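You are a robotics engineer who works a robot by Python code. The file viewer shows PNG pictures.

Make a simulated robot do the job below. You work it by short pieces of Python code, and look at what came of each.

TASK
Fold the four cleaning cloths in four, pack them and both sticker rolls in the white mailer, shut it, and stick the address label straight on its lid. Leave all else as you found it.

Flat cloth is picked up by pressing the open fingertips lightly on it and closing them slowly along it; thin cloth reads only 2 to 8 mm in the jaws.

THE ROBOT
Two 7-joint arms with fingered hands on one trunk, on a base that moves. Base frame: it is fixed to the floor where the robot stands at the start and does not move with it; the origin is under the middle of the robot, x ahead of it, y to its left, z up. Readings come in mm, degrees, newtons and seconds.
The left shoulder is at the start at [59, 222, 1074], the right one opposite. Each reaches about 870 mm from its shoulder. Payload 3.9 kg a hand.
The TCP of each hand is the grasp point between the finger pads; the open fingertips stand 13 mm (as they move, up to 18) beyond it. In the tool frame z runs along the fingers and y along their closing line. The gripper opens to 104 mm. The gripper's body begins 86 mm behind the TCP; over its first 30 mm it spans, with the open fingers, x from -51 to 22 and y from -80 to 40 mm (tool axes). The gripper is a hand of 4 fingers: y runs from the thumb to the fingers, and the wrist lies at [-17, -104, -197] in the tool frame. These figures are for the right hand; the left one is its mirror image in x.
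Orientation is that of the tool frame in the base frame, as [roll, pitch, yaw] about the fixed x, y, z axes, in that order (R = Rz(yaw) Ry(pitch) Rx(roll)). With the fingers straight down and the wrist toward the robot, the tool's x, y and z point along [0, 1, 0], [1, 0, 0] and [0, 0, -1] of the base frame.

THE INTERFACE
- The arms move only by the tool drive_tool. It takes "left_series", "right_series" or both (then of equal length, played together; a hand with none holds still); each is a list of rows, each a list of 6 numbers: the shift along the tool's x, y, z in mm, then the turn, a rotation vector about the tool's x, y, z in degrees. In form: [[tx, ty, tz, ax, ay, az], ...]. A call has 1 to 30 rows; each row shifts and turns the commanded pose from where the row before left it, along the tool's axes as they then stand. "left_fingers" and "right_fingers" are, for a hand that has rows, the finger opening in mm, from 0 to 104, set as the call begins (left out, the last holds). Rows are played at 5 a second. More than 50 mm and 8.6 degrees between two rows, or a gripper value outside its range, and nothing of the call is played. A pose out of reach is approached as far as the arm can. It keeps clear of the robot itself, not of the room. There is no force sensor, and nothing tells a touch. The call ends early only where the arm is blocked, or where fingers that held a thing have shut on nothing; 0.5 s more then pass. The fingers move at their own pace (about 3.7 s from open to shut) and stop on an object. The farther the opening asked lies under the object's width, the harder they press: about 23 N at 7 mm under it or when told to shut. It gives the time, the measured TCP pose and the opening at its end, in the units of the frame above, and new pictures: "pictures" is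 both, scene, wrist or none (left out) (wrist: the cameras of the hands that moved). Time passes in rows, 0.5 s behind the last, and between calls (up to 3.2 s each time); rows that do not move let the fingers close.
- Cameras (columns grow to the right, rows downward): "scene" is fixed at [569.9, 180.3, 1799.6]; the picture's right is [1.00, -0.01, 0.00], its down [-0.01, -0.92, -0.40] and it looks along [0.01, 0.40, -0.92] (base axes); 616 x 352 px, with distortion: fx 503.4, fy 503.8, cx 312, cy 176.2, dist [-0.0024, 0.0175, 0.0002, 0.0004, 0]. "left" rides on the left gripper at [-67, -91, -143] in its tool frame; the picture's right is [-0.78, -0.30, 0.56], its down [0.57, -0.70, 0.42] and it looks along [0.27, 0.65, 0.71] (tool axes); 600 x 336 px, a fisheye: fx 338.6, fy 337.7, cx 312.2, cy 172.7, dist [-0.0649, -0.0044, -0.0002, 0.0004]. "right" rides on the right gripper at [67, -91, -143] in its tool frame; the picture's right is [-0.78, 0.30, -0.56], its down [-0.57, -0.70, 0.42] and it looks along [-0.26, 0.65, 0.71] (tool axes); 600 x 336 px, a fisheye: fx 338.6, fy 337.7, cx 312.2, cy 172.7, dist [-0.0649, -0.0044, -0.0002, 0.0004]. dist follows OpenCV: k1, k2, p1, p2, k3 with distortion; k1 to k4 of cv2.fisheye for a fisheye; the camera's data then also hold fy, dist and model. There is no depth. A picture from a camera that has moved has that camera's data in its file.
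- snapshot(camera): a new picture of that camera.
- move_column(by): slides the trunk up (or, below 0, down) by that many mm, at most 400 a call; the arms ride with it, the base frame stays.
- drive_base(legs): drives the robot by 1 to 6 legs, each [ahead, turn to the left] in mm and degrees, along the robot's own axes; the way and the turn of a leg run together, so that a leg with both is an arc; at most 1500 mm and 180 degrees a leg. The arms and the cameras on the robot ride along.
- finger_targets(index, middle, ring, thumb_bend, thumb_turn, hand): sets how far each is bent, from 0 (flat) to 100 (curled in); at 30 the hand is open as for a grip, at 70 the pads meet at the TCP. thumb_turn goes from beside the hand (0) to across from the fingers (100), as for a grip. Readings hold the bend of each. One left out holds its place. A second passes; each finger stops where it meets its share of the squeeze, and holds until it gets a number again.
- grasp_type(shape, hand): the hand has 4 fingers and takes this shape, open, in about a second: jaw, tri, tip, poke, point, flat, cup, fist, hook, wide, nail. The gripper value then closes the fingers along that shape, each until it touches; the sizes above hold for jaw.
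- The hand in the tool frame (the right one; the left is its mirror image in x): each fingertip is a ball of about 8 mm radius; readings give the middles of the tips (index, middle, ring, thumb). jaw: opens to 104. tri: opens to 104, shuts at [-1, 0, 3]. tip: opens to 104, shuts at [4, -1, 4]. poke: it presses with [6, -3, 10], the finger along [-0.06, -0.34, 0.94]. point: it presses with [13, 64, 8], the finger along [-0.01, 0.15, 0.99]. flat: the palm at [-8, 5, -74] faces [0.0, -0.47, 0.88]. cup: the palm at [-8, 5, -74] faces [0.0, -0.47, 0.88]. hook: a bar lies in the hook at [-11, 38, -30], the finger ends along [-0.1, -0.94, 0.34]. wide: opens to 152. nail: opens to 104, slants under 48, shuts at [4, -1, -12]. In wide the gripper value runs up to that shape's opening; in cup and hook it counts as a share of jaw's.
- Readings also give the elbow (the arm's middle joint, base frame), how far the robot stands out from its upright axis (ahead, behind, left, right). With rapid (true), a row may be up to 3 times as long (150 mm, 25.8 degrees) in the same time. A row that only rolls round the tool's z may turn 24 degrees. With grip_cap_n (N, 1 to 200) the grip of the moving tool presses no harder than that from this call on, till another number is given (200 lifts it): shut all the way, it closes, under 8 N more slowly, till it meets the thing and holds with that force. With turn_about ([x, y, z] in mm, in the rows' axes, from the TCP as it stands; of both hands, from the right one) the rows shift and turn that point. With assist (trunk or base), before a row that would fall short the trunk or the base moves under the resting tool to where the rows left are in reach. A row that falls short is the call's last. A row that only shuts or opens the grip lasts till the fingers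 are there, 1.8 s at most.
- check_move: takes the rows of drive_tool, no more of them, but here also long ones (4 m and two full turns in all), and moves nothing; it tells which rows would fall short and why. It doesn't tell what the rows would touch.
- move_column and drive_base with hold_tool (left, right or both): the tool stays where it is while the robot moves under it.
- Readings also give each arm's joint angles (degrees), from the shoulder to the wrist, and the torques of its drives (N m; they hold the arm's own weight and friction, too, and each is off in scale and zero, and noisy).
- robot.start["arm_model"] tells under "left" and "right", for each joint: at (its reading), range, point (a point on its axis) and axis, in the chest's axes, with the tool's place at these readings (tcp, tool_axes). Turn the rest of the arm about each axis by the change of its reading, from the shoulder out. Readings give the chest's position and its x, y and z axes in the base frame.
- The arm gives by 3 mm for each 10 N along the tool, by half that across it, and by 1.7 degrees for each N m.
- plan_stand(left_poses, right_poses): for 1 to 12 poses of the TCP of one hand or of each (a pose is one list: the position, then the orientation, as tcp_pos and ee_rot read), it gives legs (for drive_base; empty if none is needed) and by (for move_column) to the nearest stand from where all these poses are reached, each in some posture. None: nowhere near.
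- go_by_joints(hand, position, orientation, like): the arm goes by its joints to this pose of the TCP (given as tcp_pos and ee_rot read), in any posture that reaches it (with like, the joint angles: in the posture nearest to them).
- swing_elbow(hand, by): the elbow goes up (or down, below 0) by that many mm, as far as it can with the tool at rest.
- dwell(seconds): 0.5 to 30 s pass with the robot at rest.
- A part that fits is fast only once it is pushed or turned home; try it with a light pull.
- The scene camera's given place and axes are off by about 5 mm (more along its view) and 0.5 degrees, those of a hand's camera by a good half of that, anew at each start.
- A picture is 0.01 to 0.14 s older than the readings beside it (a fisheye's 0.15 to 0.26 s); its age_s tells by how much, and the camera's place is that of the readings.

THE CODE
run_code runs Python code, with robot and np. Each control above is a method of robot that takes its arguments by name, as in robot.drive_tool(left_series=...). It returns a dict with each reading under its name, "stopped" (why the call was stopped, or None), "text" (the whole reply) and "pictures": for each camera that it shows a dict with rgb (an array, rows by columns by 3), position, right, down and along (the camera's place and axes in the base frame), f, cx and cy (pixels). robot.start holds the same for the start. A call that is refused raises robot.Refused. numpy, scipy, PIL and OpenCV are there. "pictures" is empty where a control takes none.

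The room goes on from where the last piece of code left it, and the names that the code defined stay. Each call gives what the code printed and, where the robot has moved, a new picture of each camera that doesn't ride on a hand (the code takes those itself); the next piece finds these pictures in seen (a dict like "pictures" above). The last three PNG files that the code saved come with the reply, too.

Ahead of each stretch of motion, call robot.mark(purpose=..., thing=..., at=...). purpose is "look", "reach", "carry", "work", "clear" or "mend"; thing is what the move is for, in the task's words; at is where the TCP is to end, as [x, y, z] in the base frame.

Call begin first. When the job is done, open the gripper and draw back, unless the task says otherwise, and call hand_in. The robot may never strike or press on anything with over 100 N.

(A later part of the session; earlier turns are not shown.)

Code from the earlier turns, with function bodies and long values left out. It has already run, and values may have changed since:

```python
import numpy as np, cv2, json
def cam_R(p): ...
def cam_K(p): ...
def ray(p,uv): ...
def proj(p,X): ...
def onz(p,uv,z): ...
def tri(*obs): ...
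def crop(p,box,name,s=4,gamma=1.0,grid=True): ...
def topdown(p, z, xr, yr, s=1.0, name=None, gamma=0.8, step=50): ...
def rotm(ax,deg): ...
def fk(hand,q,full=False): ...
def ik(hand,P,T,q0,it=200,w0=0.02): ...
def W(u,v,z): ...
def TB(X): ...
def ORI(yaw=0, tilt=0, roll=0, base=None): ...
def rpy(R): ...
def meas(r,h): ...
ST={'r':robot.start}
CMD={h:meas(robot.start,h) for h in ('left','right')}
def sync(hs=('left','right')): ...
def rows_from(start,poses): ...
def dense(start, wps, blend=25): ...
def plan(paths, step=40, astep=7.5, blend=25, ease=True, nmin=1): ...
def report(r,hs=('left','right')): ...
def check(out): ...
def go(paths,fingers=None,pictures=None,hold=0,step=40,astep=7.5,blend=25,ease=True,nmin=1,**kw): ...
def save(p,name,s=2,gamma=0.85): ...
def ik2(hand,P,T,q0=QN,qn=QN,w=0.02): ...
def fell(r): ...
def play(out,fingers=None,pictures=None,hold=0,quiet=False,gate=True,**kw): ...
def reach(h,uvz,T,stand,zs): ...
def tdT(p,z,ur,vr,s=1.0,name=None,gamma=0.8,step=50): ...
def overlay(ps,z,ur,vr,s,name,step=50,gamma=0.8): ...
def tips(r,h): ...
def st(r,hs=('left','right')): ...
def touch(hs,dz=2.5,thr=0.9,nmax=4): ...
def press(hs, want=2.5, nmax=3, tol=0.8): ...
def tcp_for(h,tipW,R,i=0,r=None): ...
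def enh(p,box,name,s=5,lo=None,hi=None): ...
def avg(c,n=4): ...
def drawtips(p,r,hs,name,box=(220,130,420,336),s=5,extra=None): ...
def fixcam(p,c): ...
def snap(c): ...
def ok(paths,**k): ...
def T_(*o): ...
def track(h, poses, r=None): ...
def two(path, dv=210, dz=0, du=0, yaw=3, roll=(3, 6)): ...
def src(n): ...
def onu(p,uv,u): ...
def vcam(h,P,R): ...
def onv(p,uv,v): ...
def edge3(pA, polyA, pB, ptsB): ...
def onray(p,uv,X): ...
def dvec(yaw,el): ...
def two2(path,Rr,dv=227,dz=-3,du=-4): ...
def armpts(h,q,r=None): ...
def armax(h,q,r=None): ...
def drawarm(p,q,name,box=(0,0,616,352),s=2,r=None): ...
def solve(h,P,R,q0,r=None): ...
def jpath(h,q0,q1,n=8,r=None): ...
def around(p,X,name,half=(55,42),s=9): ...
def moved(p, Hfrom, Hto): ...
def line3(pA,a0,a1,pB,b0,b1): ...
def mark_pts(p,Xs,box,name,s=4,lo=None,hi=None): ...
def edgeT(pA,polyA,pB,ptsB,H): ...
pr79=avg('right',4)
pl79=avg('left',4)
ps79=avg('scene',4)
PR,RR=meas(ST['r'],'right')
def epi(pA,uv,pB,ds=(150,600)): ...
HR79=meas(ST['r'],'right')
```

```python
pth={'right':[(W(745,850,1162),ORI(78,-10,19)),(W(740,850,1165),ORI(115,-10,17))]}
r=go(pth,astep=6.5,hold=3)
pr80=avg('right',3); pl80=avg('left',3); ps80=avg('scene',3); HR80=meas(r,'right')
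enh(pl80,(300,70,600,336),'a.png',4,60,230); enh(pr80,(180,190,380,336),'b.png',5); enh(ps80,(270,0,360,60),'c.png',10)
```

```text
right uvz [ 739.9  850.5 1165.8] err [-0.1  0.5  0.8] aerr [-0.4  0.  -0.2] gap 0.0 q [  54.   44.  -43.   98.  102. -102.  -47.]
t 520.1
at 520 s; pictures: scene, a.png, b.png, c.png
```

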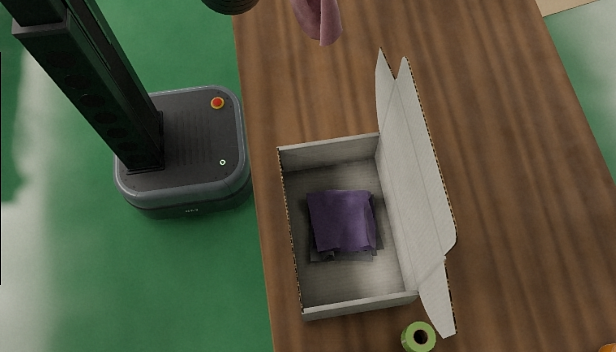

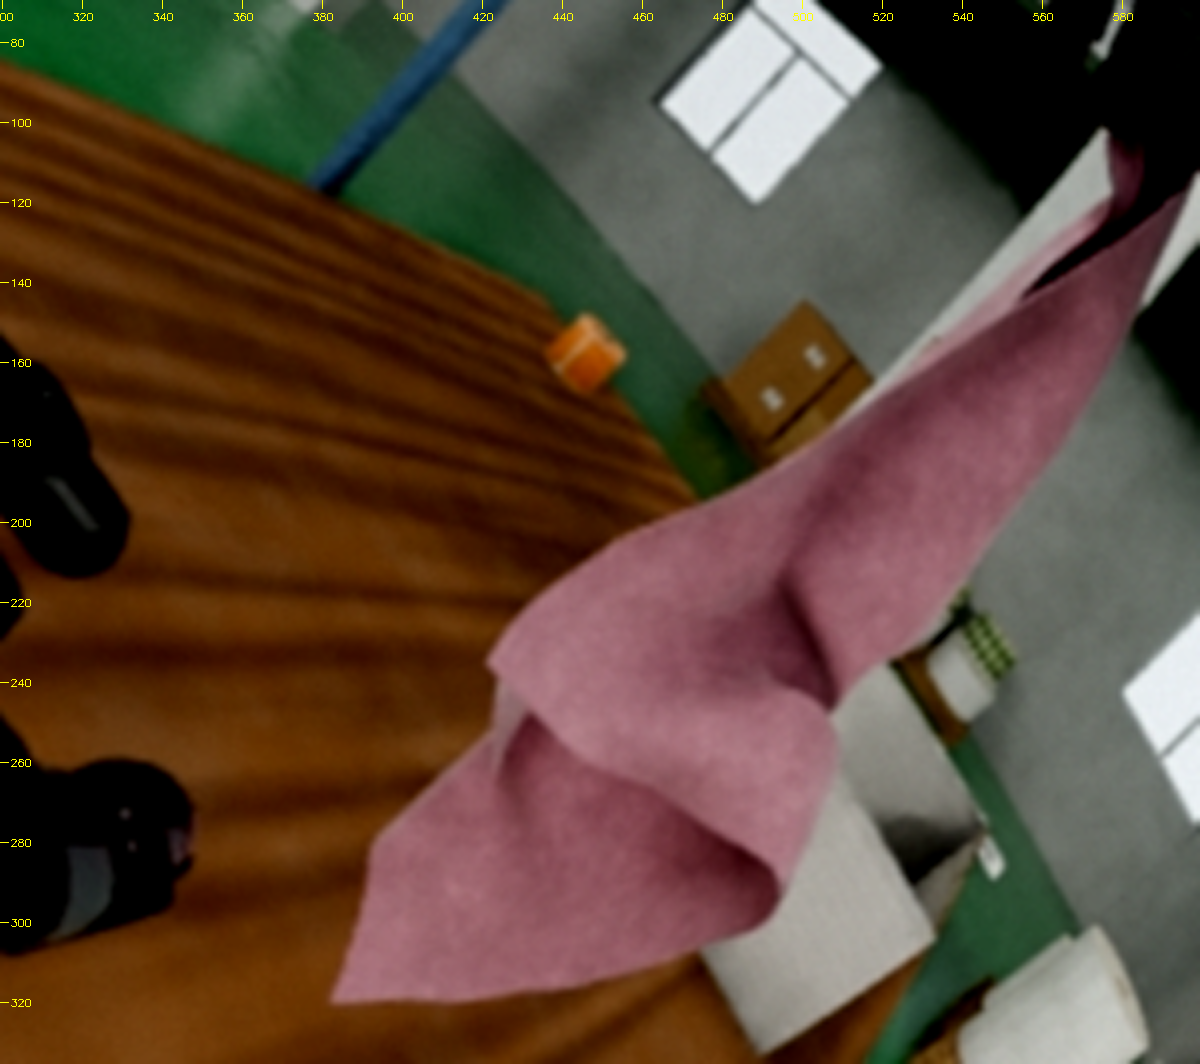

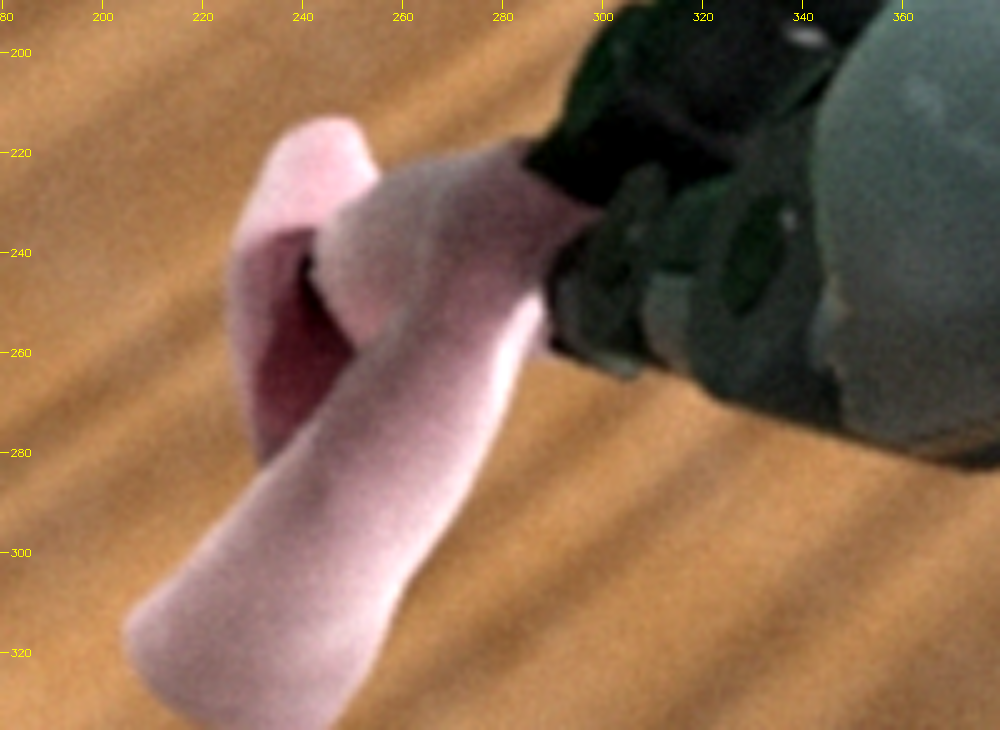

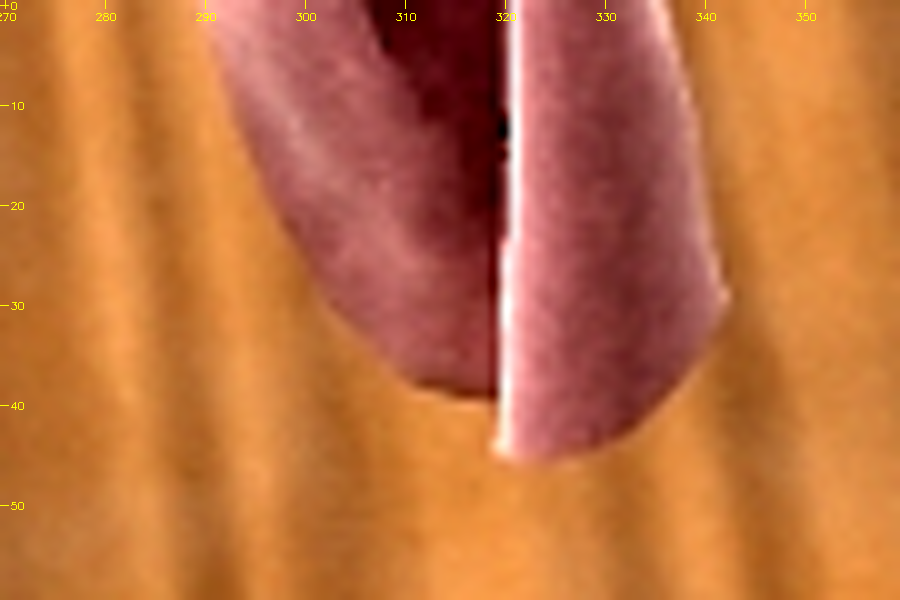

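```python
pr81=avg('right',3); pl81=avg('left',3); ps81=avg('scene',3)
enh(pl81,(360,130,560,336),'a.png',5,60,230); enh(pr81,(180,190,380,336),'b.png',5); enh(ps81,(270,0,360,60),'c.png',10)
p79m=moved(pr79,HR79,HR80); pl79m=moved(pl79,HR79,HR80)
X=T_((pl80,(421,235)),(p79m,(320,275)))
X=T_((pl80,(421,235)),(p79m,(318,269)))
print([(list(map(int,onv(pl80,(421,235),v)[0].round())),round(np.linalg.norm(W(*onv(pl80,(421,235),v)[0])-HR80[0]))) for v in (850,880,910,940)])
```

```text
[762.2 901.8 958. ] [[-7.8, -13.2], [-10.2, -6.3]] dist to right 215 to left 140
[758.2 905.5 959.3] [[-6.4, -10.5], [-8.1, -5.0]] dist to right 214 to left 136
[([763, 850, 935], 232), ([754, 880, 948], 220), ([745, 910, 961], 213), ([737, 940, 974], 212)]
at 520 s; pictures: a.png, b.png, c.png
```

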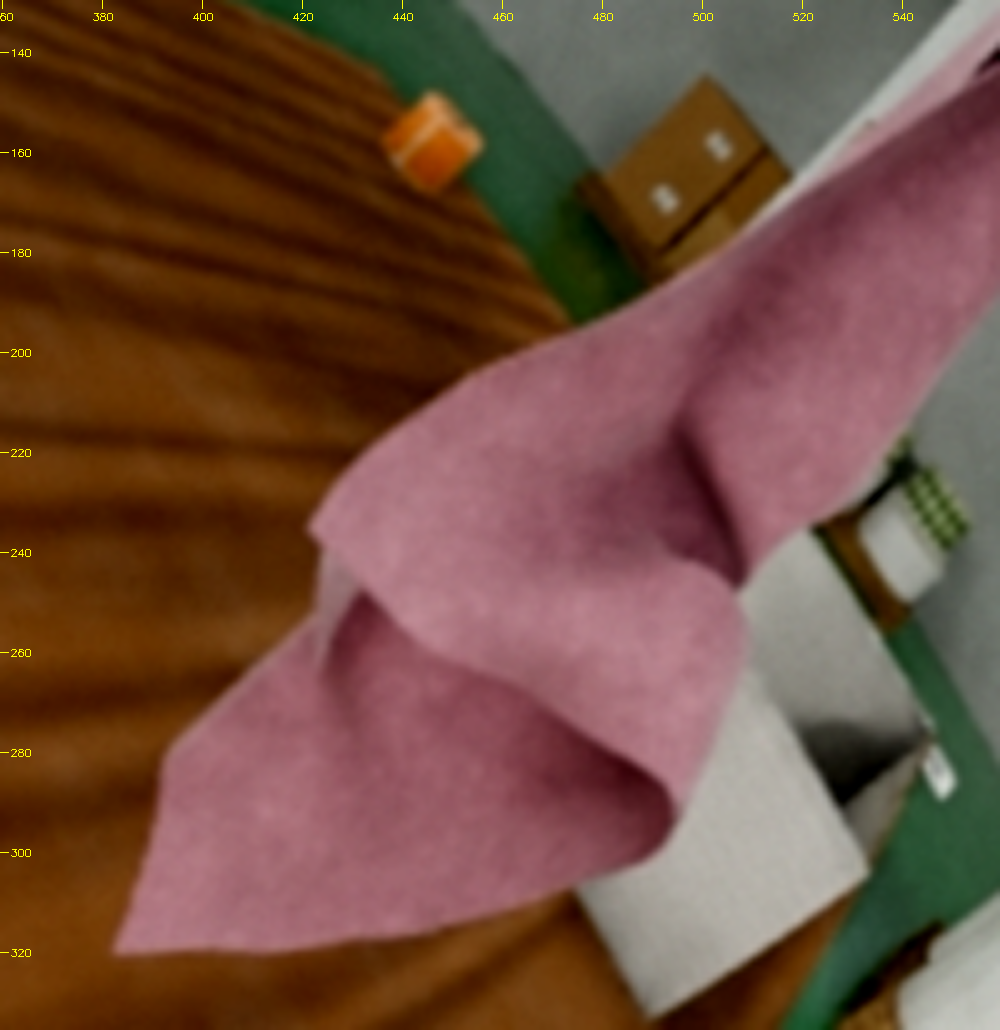

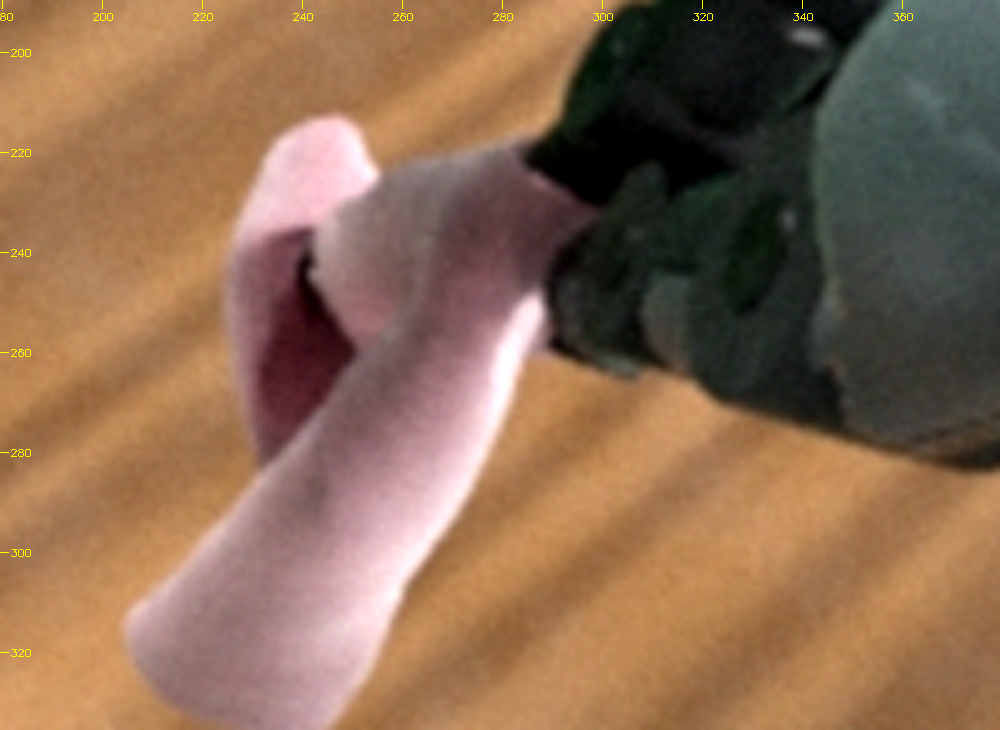

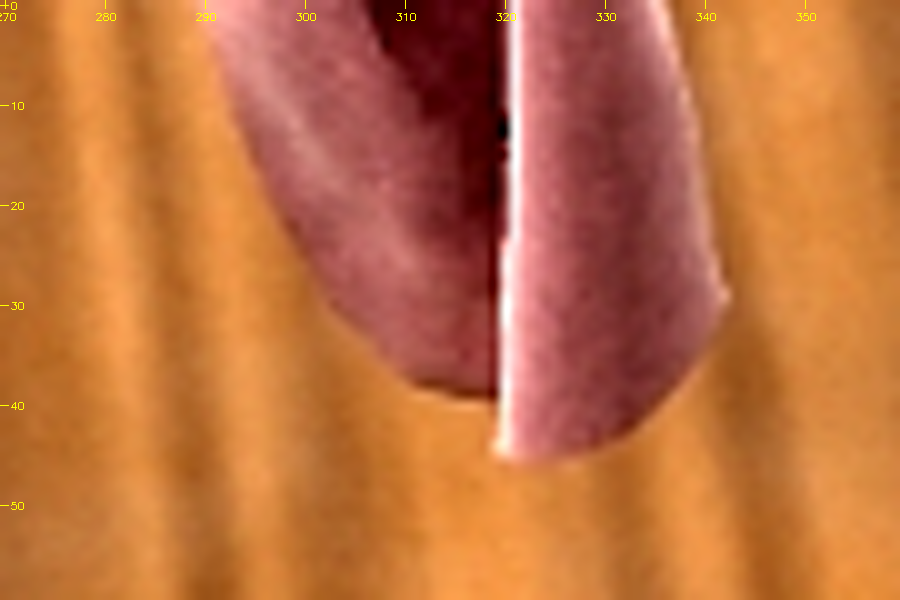

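```python
for uv in [(288,268),(305,272),(320,275),(319,269),(306,265),(265,216)]: print(uv,[TB(onz(p79m,uv,z))[0].round() for z in (945,960,975)])
print('A now',end=' '); T_((pl81,(494,291)),(pr81,(245,213)))
print('B now',end=' '); T_((pl81,(508,250)),(pr81,(238,236)))
print('C now',end=' '); T_((pl81,(382,320)),(pl79m,(351,304)))
print(proj(pr81,W(750,895,955)),proj(pr81,W(740,925,965)),proj(pr81,W(760,860,940)))
print(proj(ps81,W(750,895,955)),proj(ps81,W(760,860,940)))
```

```text
(288, 268) [array([745., 886., 945.]), array([745., 883., 960.]), array([745., 879., 975.])]
(305, 272) [array([762., 898., 945.]), array([761., 894., 960.]), array([761., 890., 975.])]
(320, 275) [array([777., 910., 945.]), array([776., 905., 960.]), array([775., 900., 975.])]
(319, 269) [array([771., 914., 945.]), array([770., 909., 960.]), array([769., 904., 975.])]
(306, 265) [array([756., 905., 945.]), array([756., 901., 960.]), array([756., 896., 975.])]
(265, 216) [array([678., 909., 945.]), array([681., 904., 960.]), array([684., 900., 975.])]
A now [667.4 881.6 978.8] [[-0.5, -0.5], [-0.4, -0.5]] dist to right 203 to left 177
B now [ 689.2  853.4 1003.3] [[0.8, 0.8], [0.8, 0.9]] dist to right 170 to left 199
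C now [710.5 856.5 843.8] [[0.8, -1.4], [-1.7, 0.3]] dist to right 323 to left 223
[[298.6 264.1]] [[312.8 239.9]] [[280.7 290.9]]
[[325.  -11.4]] [[332.1   5.2]]
at 520 s; pictures: none, as the robot has not moved
```

```python
robot.mark(purpose='reach',thing='pink cloth',at=list(map(float,W(745,895,972))))
Rq=ORI(-36,0,-78)
pth={'left':[(W(785,1005,975),ORI(-24,0,-75)),(W(797,962,982),Rq)]}
print(ok(pth),track('left',plan(pth)['left'])[-1].round())
r=go(pth,fingers={'left':27},step=24,astep=6,hold=2)
pl82=avg('left',3); pr82=avg('right',3)
enh(pl82,(260,100,560,336),'a.png',4,40,230); enh(pr82,(180,150,420,336),'b.png',4)
```

```text
ok [  55.   21. -122.   34.   42.   70.  117.    0.    0.]
left uvz [796.9 962.2 982.5] err [-0.1  0.2  0.5] aerr [-0.3 -0.  -0.2] gap 26.2 q [  55.   21. -121.   33.   41.   70.  117.]
t 522.4
at 522 s; pictures: scene, a.png, b.png
```

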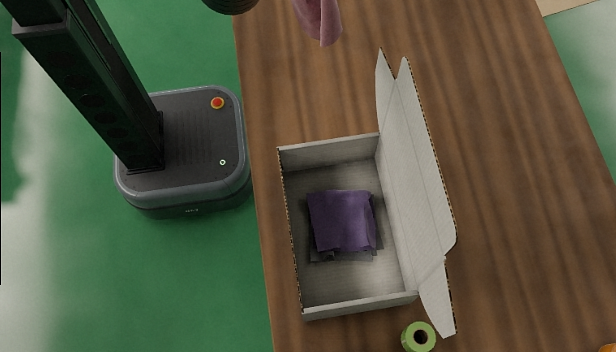

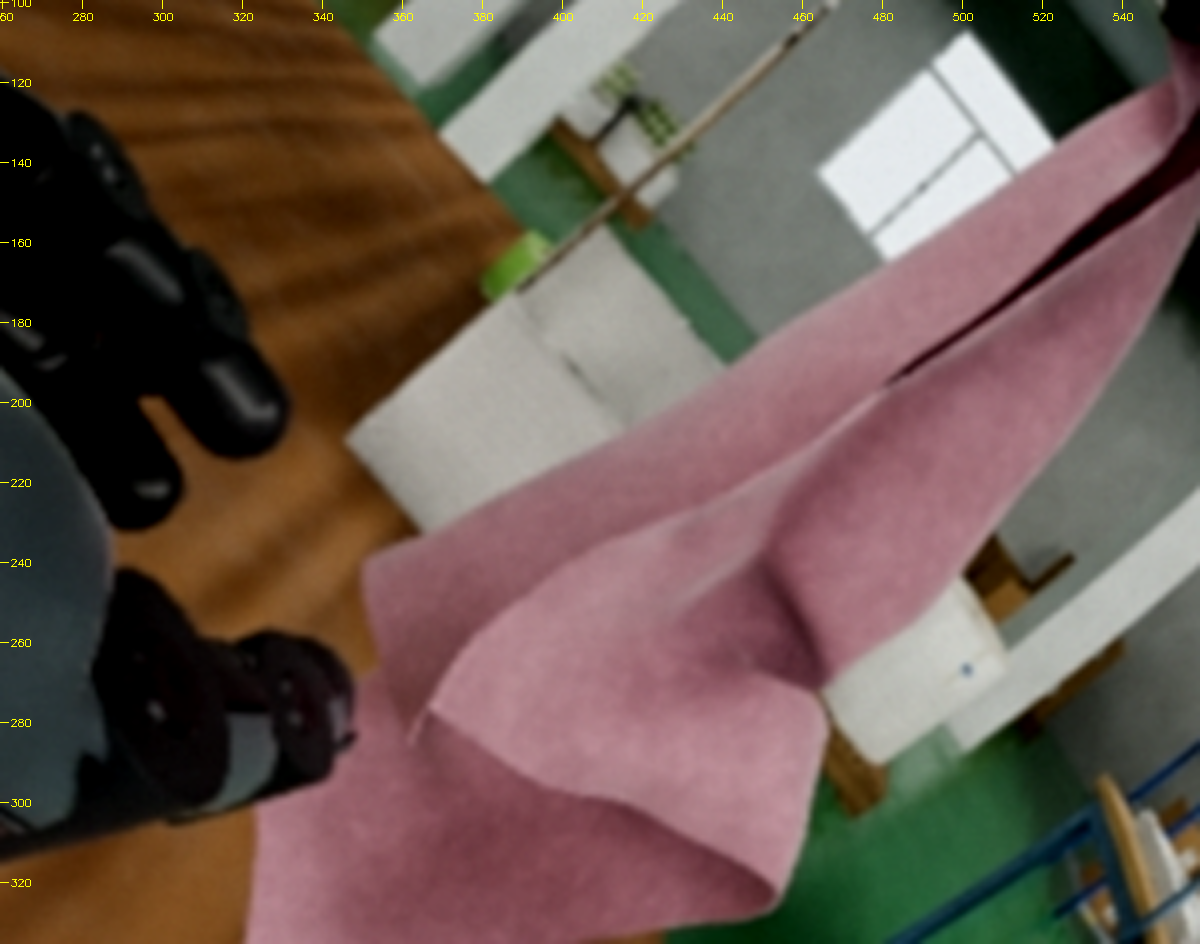

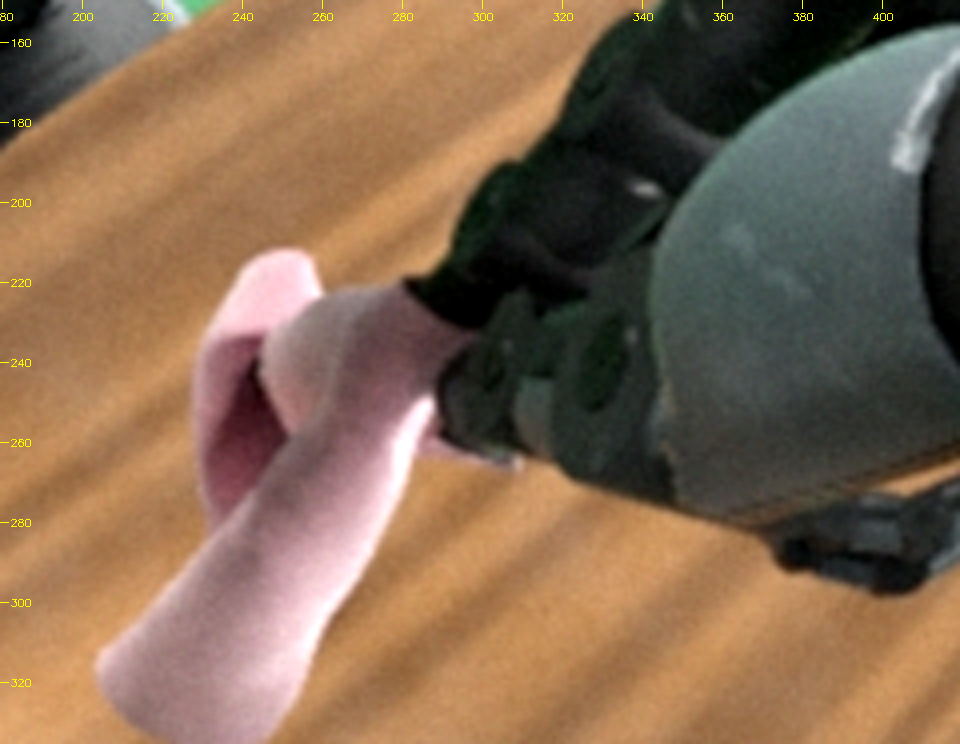

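```python
X=T_((pl82,(366.5,276.5)),(pr82,(310,267)))
X2=T_((pl82,(366.5,276.5)),(pl81,(421,235)))
HL=meas(ST['r'],'left')
print(((X-HL[0])@HL[1]).round(),((X2-HL[0])@HL[1]).round())
print('hem'); edgeT(pl81,[(421,235),(428,224),(440,212),(455,203),(475,195),(500,182),(520,167)],pl82,[(372,267),(380,257),(392,248),(410,237),(435,227),(460,212)],HL)
print('side'); edgeT(pl81,[(421,235),(435,251),(447,261),(462,267),(475,276),(494,290)],pl82,[(380,286),(396,296),(414,300),(435,311)],HL)
for uv in [(286,263),(298,265),(310,267)]: print(uv,TB(onz(pr82,uv,958))[0].round())
enh(pl82,(340,230,440,320),'a.png',10,80,200); enh(pr82,(270,240,330,280),'b.png',14)
```

```text
[755.  903.  958.9] [[-5.4, -7.0], [-3.0, -4.8]] dist to right 214 to left 76
[747.8 901.6 957.4] [[-0.2, 0.1], [0.2, -0.1]] dist to right 214 to left 82
[ 8.  1. 76.] [ 9. -4. 81.]
hem
(372, 267) [426. 227.] [750.9 899.8 965.2] tool [ 1.1 -0.2 79.4] 0.4
(380, 257) [434. 218.] [752.9 897.4 974.5] tool [-8.2  2.8 78.3] 0.3
(392, 248) [443. 210.] [752.8 896.7 985.8] tool [-19.3   3.2  76.5] 0.1
(410, 237) [458. 202.] [ 750.2  892.5 1000.1] tool [-34.4   3.5  78.4] 0.0
(435, 227) [478. 194.] [ 743.7  890.  1018.2] tool [-53.3  -0.1  80.4] 0.0
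(460, 212) [499. 183.] [ 738.9  883.8 1038. ] tool [-74.3  -0.2  84.1] 0.2
side
(380, 286) [433. 249.] [733.  892.9 955.9] tool [  6.9 -10.6  97.1] 0.0
(396, 296) [445. 259.] [718.  892.1 959.8] tool [  1.1 -22.2 105.6] 0.0
(414, 300) [461. 266.] [704.3 886.7 966.5] tool [ -8.1 -30.2 116.4] 0.0
(435, 311) [477. 277.] [686.4 889.7 975. ] tool [-18.1 -46.3 122.6] 0.0
(286, 263) [739. 884. 958.]
(298, 265) [750. 893. 958.]
(310, 267) [762. 902. 958.]
at 522 s; pictures: a.png, b.png
```

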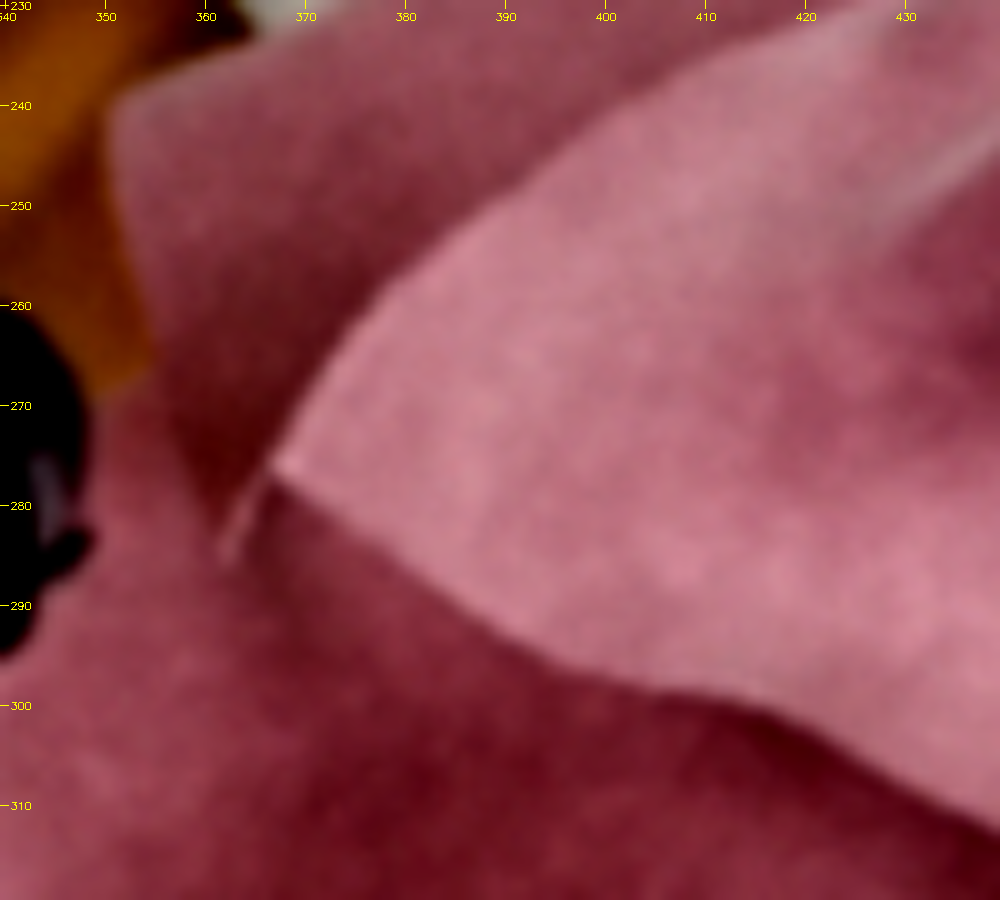

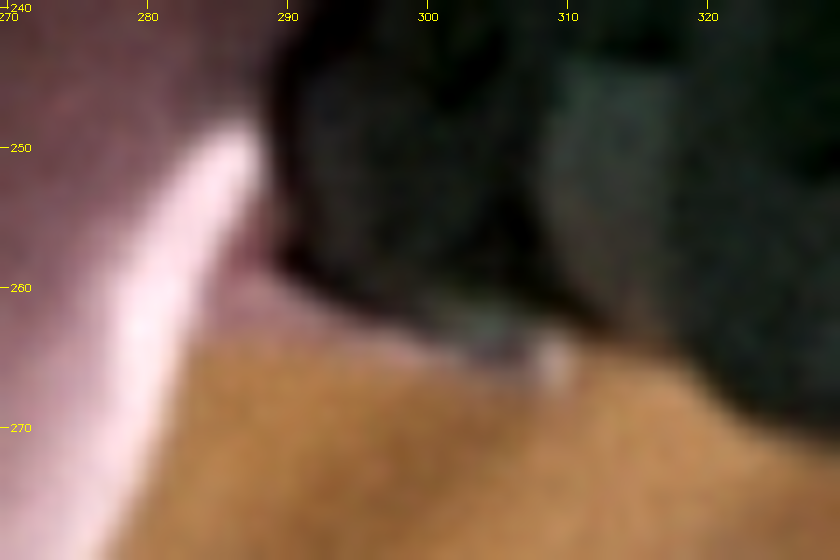

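```python
Pq=HL[0]+HL[1]@np.array([-7,-4.5,92.]); print(TB(Pq))
pth={'left':[(Pq,Rq)]}; print(ok(pth))
r=go(pth,step=20,hold=1)
pl83=avg('left',3); pr83=avg('right',3); HL=meas(r,'left')
drawtips(pl83,r,['left'],'a.png',(250,160,430,310),6); enh(pr83,(240,200,400,310),'b.png',6)
```

```text
[739.2 891.  970.5]
ok
left uvz [739.5 892.  971.6] err [0.3 1.  1.1] aerr [-0.  -0.2 -0.1] gap 26.2 q [  56.   25. -115.   57.   41.   53.  106.]
t 524.2
at 524 s; pictures: scene, a.png, b.png
```

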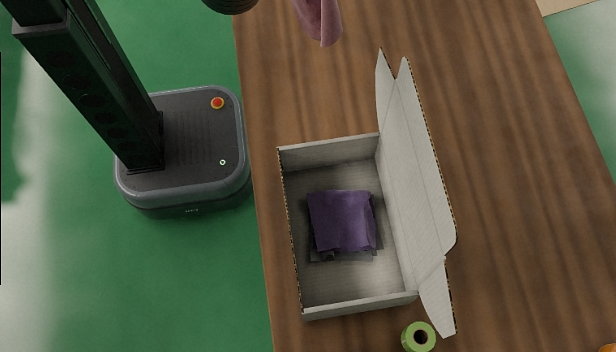

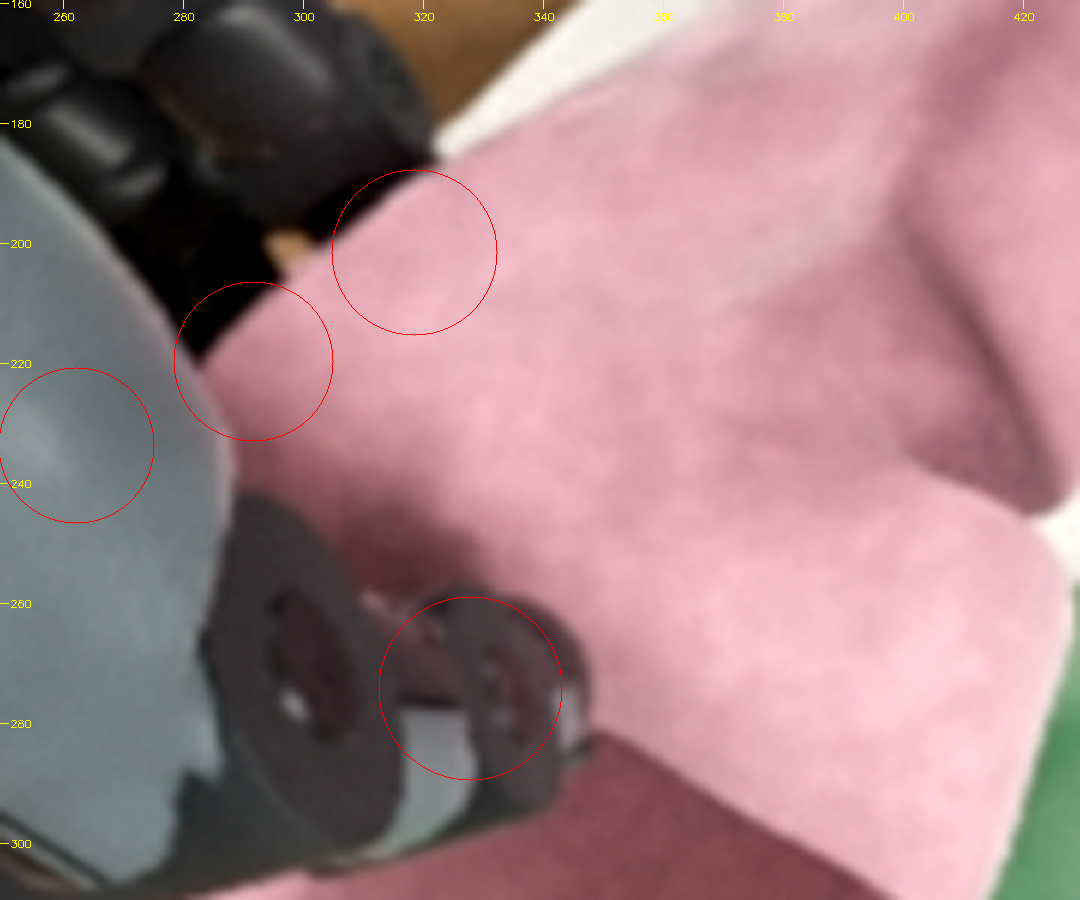

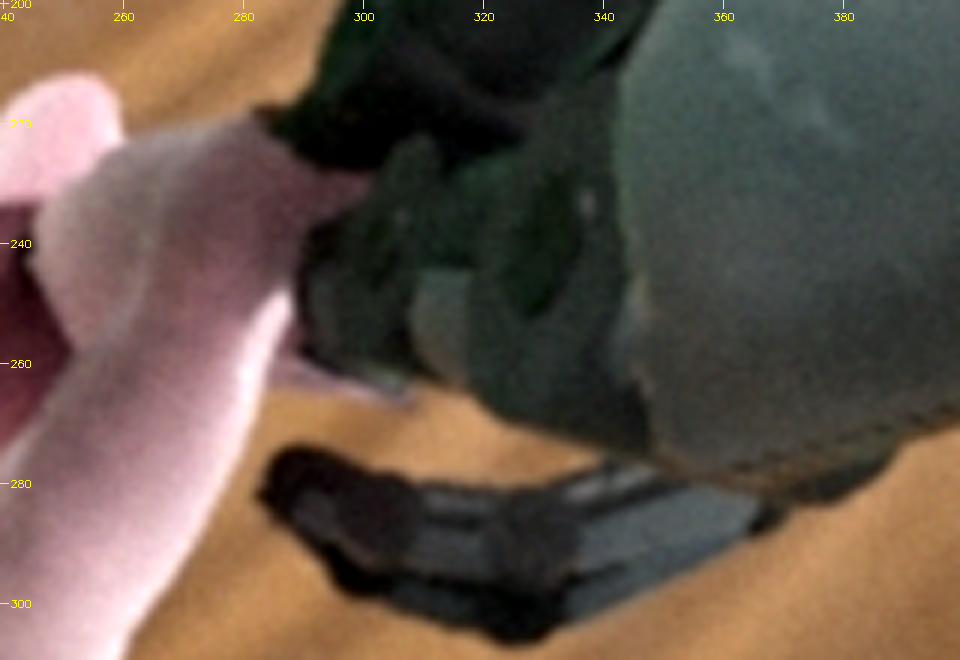

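```python
def ony(p,uv,H,y):
    d=ray(p,uv)[0]; o=np.array(p['position']); X=o+d*((y-(o-H[0])@H[1][:,1])/(d@H[1][:,1])); return ((X-H[0])@H[1]).round()
for y in (0,4,8): print(y,[ony(pl83,b,HL,y) for b in [(283,220),(300,203),(322,186)]],[ony(pl83,b,HL,y-12) for b in [(349,281)]])
edgeT(pl82,[(366.5,276.5),(372,267),(380,257),(392,248),(410,237),(435,227),(460,212)],pl83,[(283,220),(300,203),(322,186),(350,173)],HL)
```

```text
0 [array([ -1.,  -0., -27.]), array([-14.,  -0., -30.]), array([-27.,  -0., -31.])] [array([ 11., -12.,  51.])]
4 [array([  2.,   4., -22.]), array([-12.,   4., -25.]), array([-26.,   4., -26.])] [array([15., -8., 61.])]
8 [array([  5.,   8., -17.]), array([ -9.,   8., -20.]), array([-24.,   8., -21.])] [array([19., -4., 71.])]
(283, 220) [377. 261.] [755.  912.1 977.5] tool [ -0.4   0.7 -26.1] 0.3
(300, 203) [390. 249.] [755.5 910.  989.7] tool [-12.7   2.4 -27.3] 0.0
(322, 186) [407. 239.] [ 754.1  909.9 1003.9] tool [-26.7   1.3 -29.4] 0.0
(350, 173) [427. 230.] [ 749.8  907.7 1017.1] tool [-40.5  -0.8 -27.9] 0.5
at 524 s; pictures: none, as the robot has not moved
```

```python
Pq=CMD['left'][0]+Rq@np.array([0,1,-9.])
r=go({'left':[(Pq,Rq)]},fingers={'left':0},hold=7); st(r,['left'])
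pl84=avg('left',3); HL=meas(r,'left')
drawtips(pl84,r,['left'],'a.png',(250,160,430,310),6)
for y in (0,): print([ony(pl84,b,HL,y) for b in [(310,210),(330,200),(350,190)]])
```

```text
left uvz [745.2 897.9 972.7] err [0.  0.4 0.3] aerr [ 0.  -0.3 -0. ] gap 0.0 q [  56.   25. -115.   56.   41.   55.  107.]
t 525.9
left err [0.  0.4 0.3] tipz [979.  961.2 944.1 970.6] gap 0.0 tq [15.2, 3.13, 5.11, 0.44, 0.01, 1.08, 0.0] bend [69.0, 71.0, 72.0, 70.0, 100.0]
[array([-14.,   0., -21.]), array([-24.,  -0., -19.]), array([-34.,  -0., -16.])]
at 526 s; pictures: scene, a.png
```

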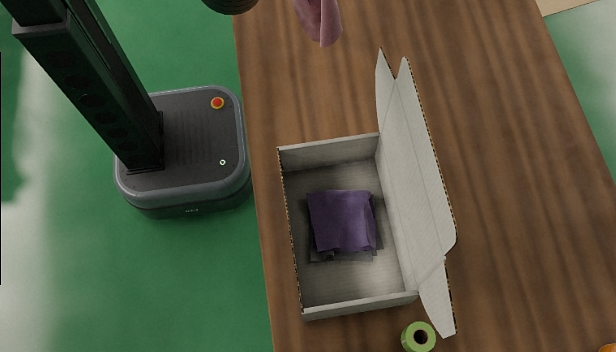

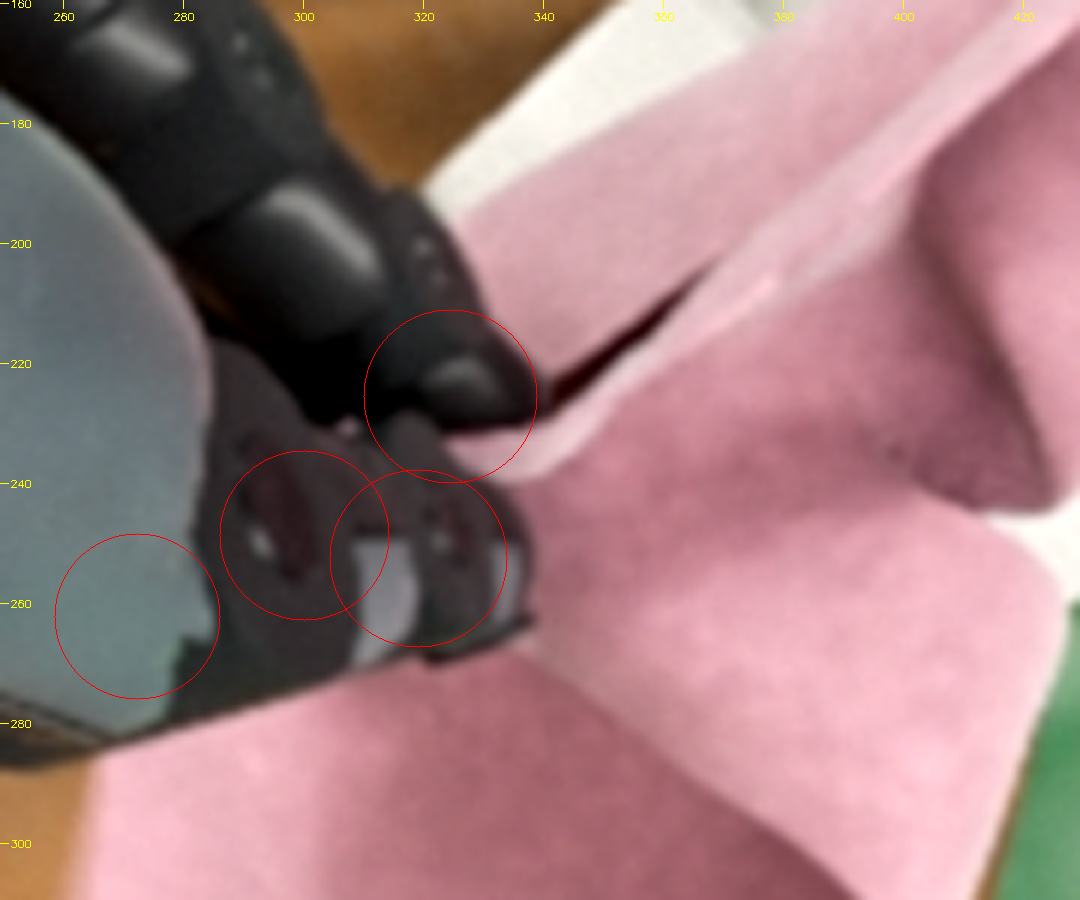

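```python
robot.mark(purpose='work',thing='pink cloth',at=list(map(float,W(640,777,1080))))
pth={'right':[(W(715,815,1140),ORI(75,-8,14)),(W(675,788,1105),ORI(35,-6,10)),(W(640,779,1080),ORI(3,-4,6))],
     'left':[(W(735,955,1000),ORI(-12,0,-64)),(W(690,986,1045),ORI(-2,-2,-36)),(W(636,997,1077),ORI(0,-4,-4))]}
pn=plan(pth,step=24,astep=6.5,blend=30)
print(ok(pth),[round(np.linalg.norm(a[0]-b[0])) for a,b in zip(pn['left'],pn['right'])])
print(track('right',pn['right'])[::3].round()); print(track('left',pn['left'])[::2].round())
```

```text
ok [196, 193, 192, 191, 192, 193, 194, 195, 196, 197, 199, 201, 203, 206, 209, 211, 213, 216, 218]
[[  52.   46.  -42.   99.  101. -101.  -45.    0.    0.]
 [  44.   54.  -38.  109.   99.  -90.  -32.    0.    0.]
 [  33.   62.  -33.  119.   94.  -78.  -18.    0.    0.]
 [  21.   69.  -30.  129.   83.  -66.   -0.    0.    0.]
 [   8.   74.  -27.  138.   64.  -57.   22.    0.    0.]
 [  -4.   72.  -28.  144.   38.  -59.   47.    3.    0.]
 [ -11.   64.  -31.  144.   17.  -68.   61.   23.    3.]]
[[  56.   28. -113.   61.   41.   51.  104.    0.    0.]
 [  53.   40. -105.   79.   45.   35.   94.    0.    0.]
 [  44.   48.  -93.   93.   50.   20.   80.    0.    0.]
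 [  23.   50.  -68.  104.   50.    1.   66.    0.    0.]
 [  10.   46.  -53.  113.   36.  -18.   67.    0.    0.]
 [   4.   44.  -48.  120.   22.  -33.   72.    0.    0.]
 [   1.   43.  -48.  127.   12.  -46.   76.    0.    0.]
 [   4.   42.  -51.  133.    6.  -63.   77.    0.    0.]
 [  10.   39.  -57.  136.    1.  -82.   76.    0.    0.]
 [  15.   36.  -63.  136.   -1.  -96.   75.    0.    0.]]
at 526 s; pictures: scene
```

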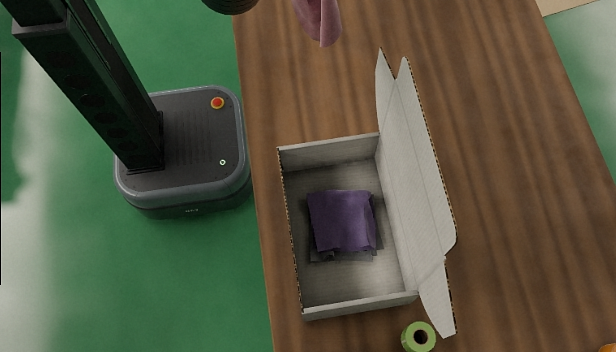

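```python
pth={'right':[(W(718,815,1140),ORI(75,-8,14)),(W(685,788,1108),ORI(35,-8,10)),(W(655,779,1082),ORI(3,-8,6))],
     'left':[(W(735,955,1000),ORI(-12,0,-64)),(W(696,986,1046),ORI(-2,-2,-36)),(W(651,997,1079),ORI(0,-8,-4))]}
pn=plan(pth,step=24,astep=6.5,blend=30)
r=play(pn,hold=2); st(r)
pl85=avg('left',3); pr85=avg('right',3); ps85=avg('scene',3)
crop(pl85,(0,0,600,336),'a.png',2,0.8); crop(pr85,(0,0,600,336),'b.png',2,0.8); enh(ps85,(220,0,360,80),'c.png',7)
```

```text
right uvz [ 655.1  780.1 1083.1] err [0.1 1.1 1.1] aerr [-0.2 -0.2 -0.2] gap 0.0 q [ -5.  58. -29. 144.  24. -76.  56.]
left uvz [ 650.2  998.5 1079.5] err [-0.8  1.5  0.5] aerr [ 0.1 -0.4  0.1] gap 0.0 q [ 18.  36. -59. 135.   7. -97.  74.]
t 531.1
left err [-0.8  1.5  0.5] tipz [1075.3 1075.5 1077.7 1077.1] gap 0.0 tq [8.43, 0.06, 4.76, 7.14, -1.26, 0.24, 0.06] bend [69.0, 72.0, 72.0, 70.0, 100.0]
right err [0.1 1.1 1.1] tipz [1078.4 1078.  1079.1 1081.1] gap 0.0 tq [4.81, 6.02, 5.64, 6.14, -1.09, 0.35, -0.02] bend [69.0, 71.0, 72.0, 70.0, 100.0]
at 532 s; pictures: scene, a.png, b.png, c.png
```

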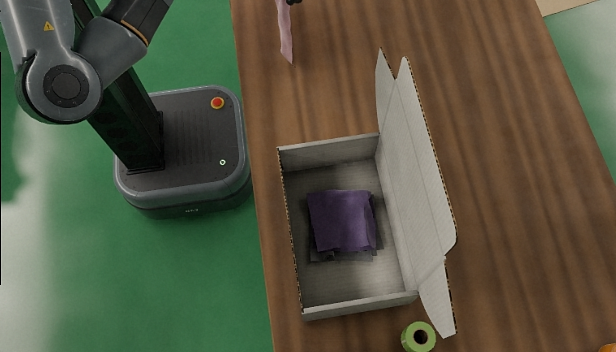

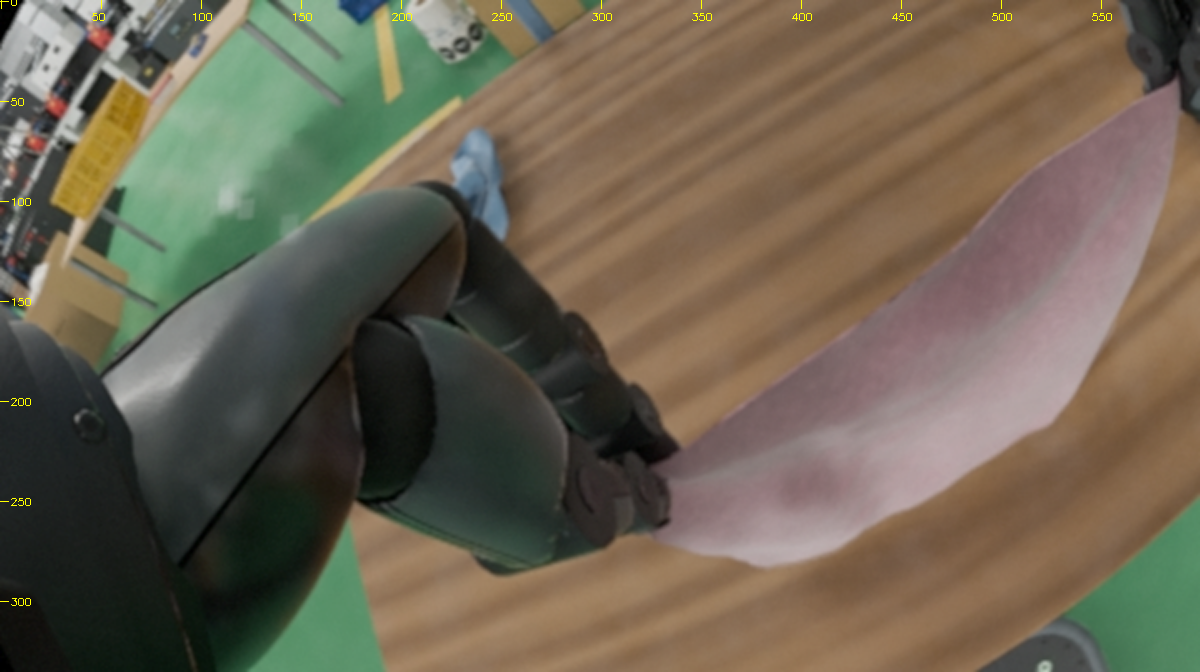

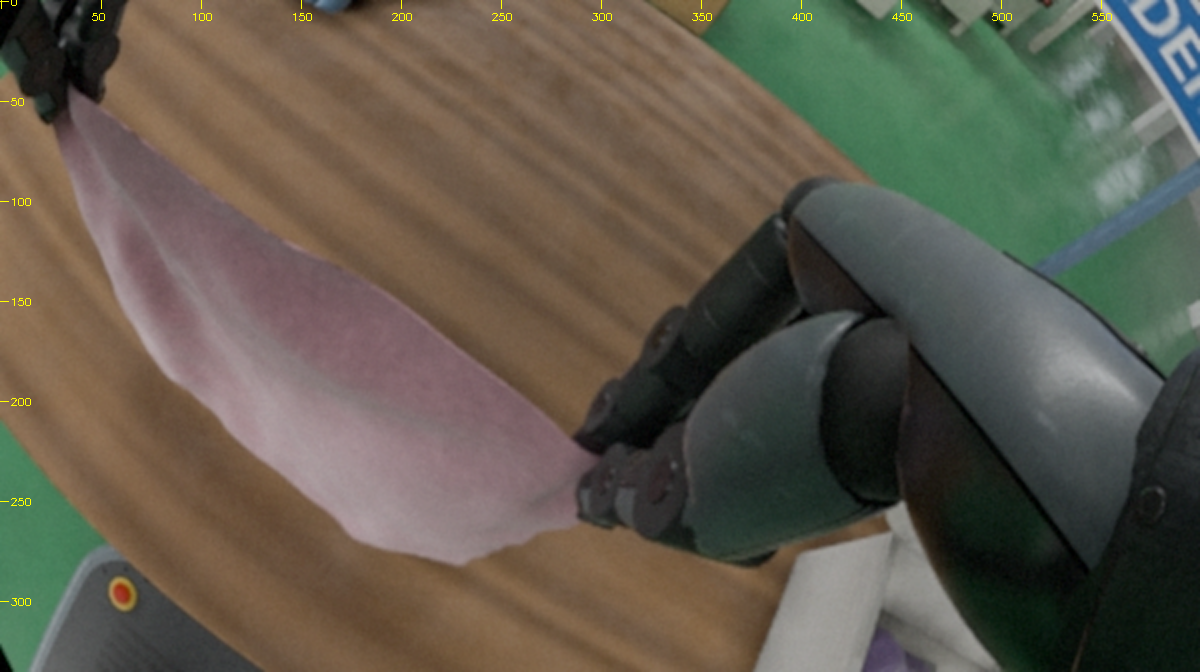

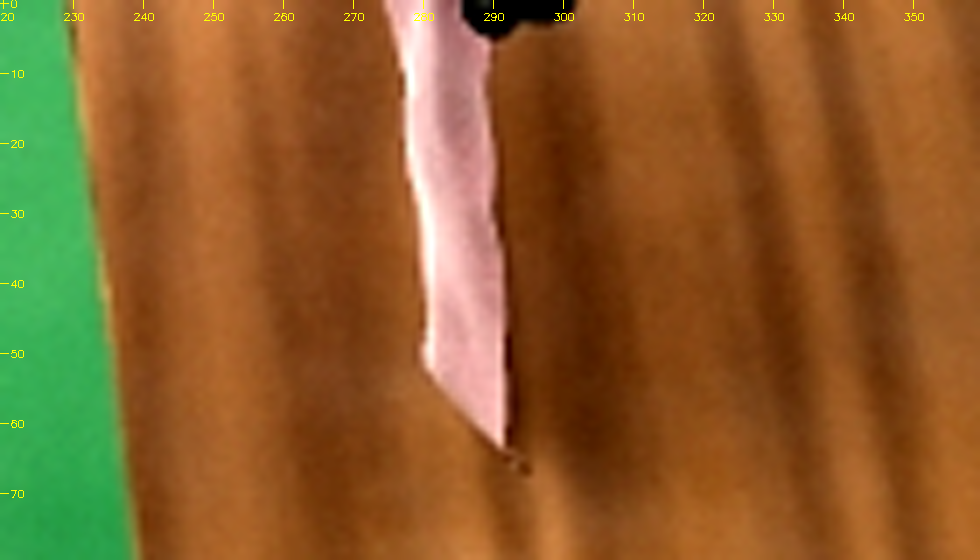

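```python
robot.mark(purpose='work',thing='pink cloth',at=list(map(float,W(836,775,908))))
Rr=ORI(3,-6,6)
pth=two2([(658,888,1057,-8),(697,888,1046,-8),(730,888,1006,-6),(808,888,925,-4),(836,888,908,0)],Rr,dv=226)
print(ok(pth))
r=go(pth,step=20,blend=15,hold=1); st(r)
pl86=avg('left',3); pr86=avg('right',3); ps86=avg('scene',3)
crop(pl86,(0,0,600,336),'a.png',2,0.8); crop(pr86,(0,0,600,336),'b.png',2,0.8); enh(ps86,(260,0,400,80),'c.png',7)
```

```text
ok
left uvz [ 831.2 1001.5  905.8] err [-0.8  0.5  0.8] aerr [-0.2 -0.1  0. ] gap 0.0 q [ 28.  24. -62.  81.   2. -55.  74.]
right uvz [836.2 774.6 909.7] err [ 0.2 -0.4  1.7] aerr [-0.1 -0.   0. ] gap 0.0 q [ 19.  36. -43.  87.  24. -50.  43.]
t 535.2
left err [-0.8  0.5  0.8] tipz [902.3 901.  903.9 902.6] gap 0.0 tq [11.85, 0.46, 5.39, 7.13, -1.26, 0.44, 0.06] bend [69.0, 72.0, 72.0, 70.0, 100.0]
right err [ 0.2 -0.4  1.7] tipz [905.1 904.5 905.5 907.5] gap 0.0 tq [10.12, 4.8, 6.68, 6.3, -1.11, 0.61, 0.02] bend [70.0, 71.0, 72.0, 70.0, 100.0]
at 535 s; pictures: scene, a.png, b.png, c.png
```

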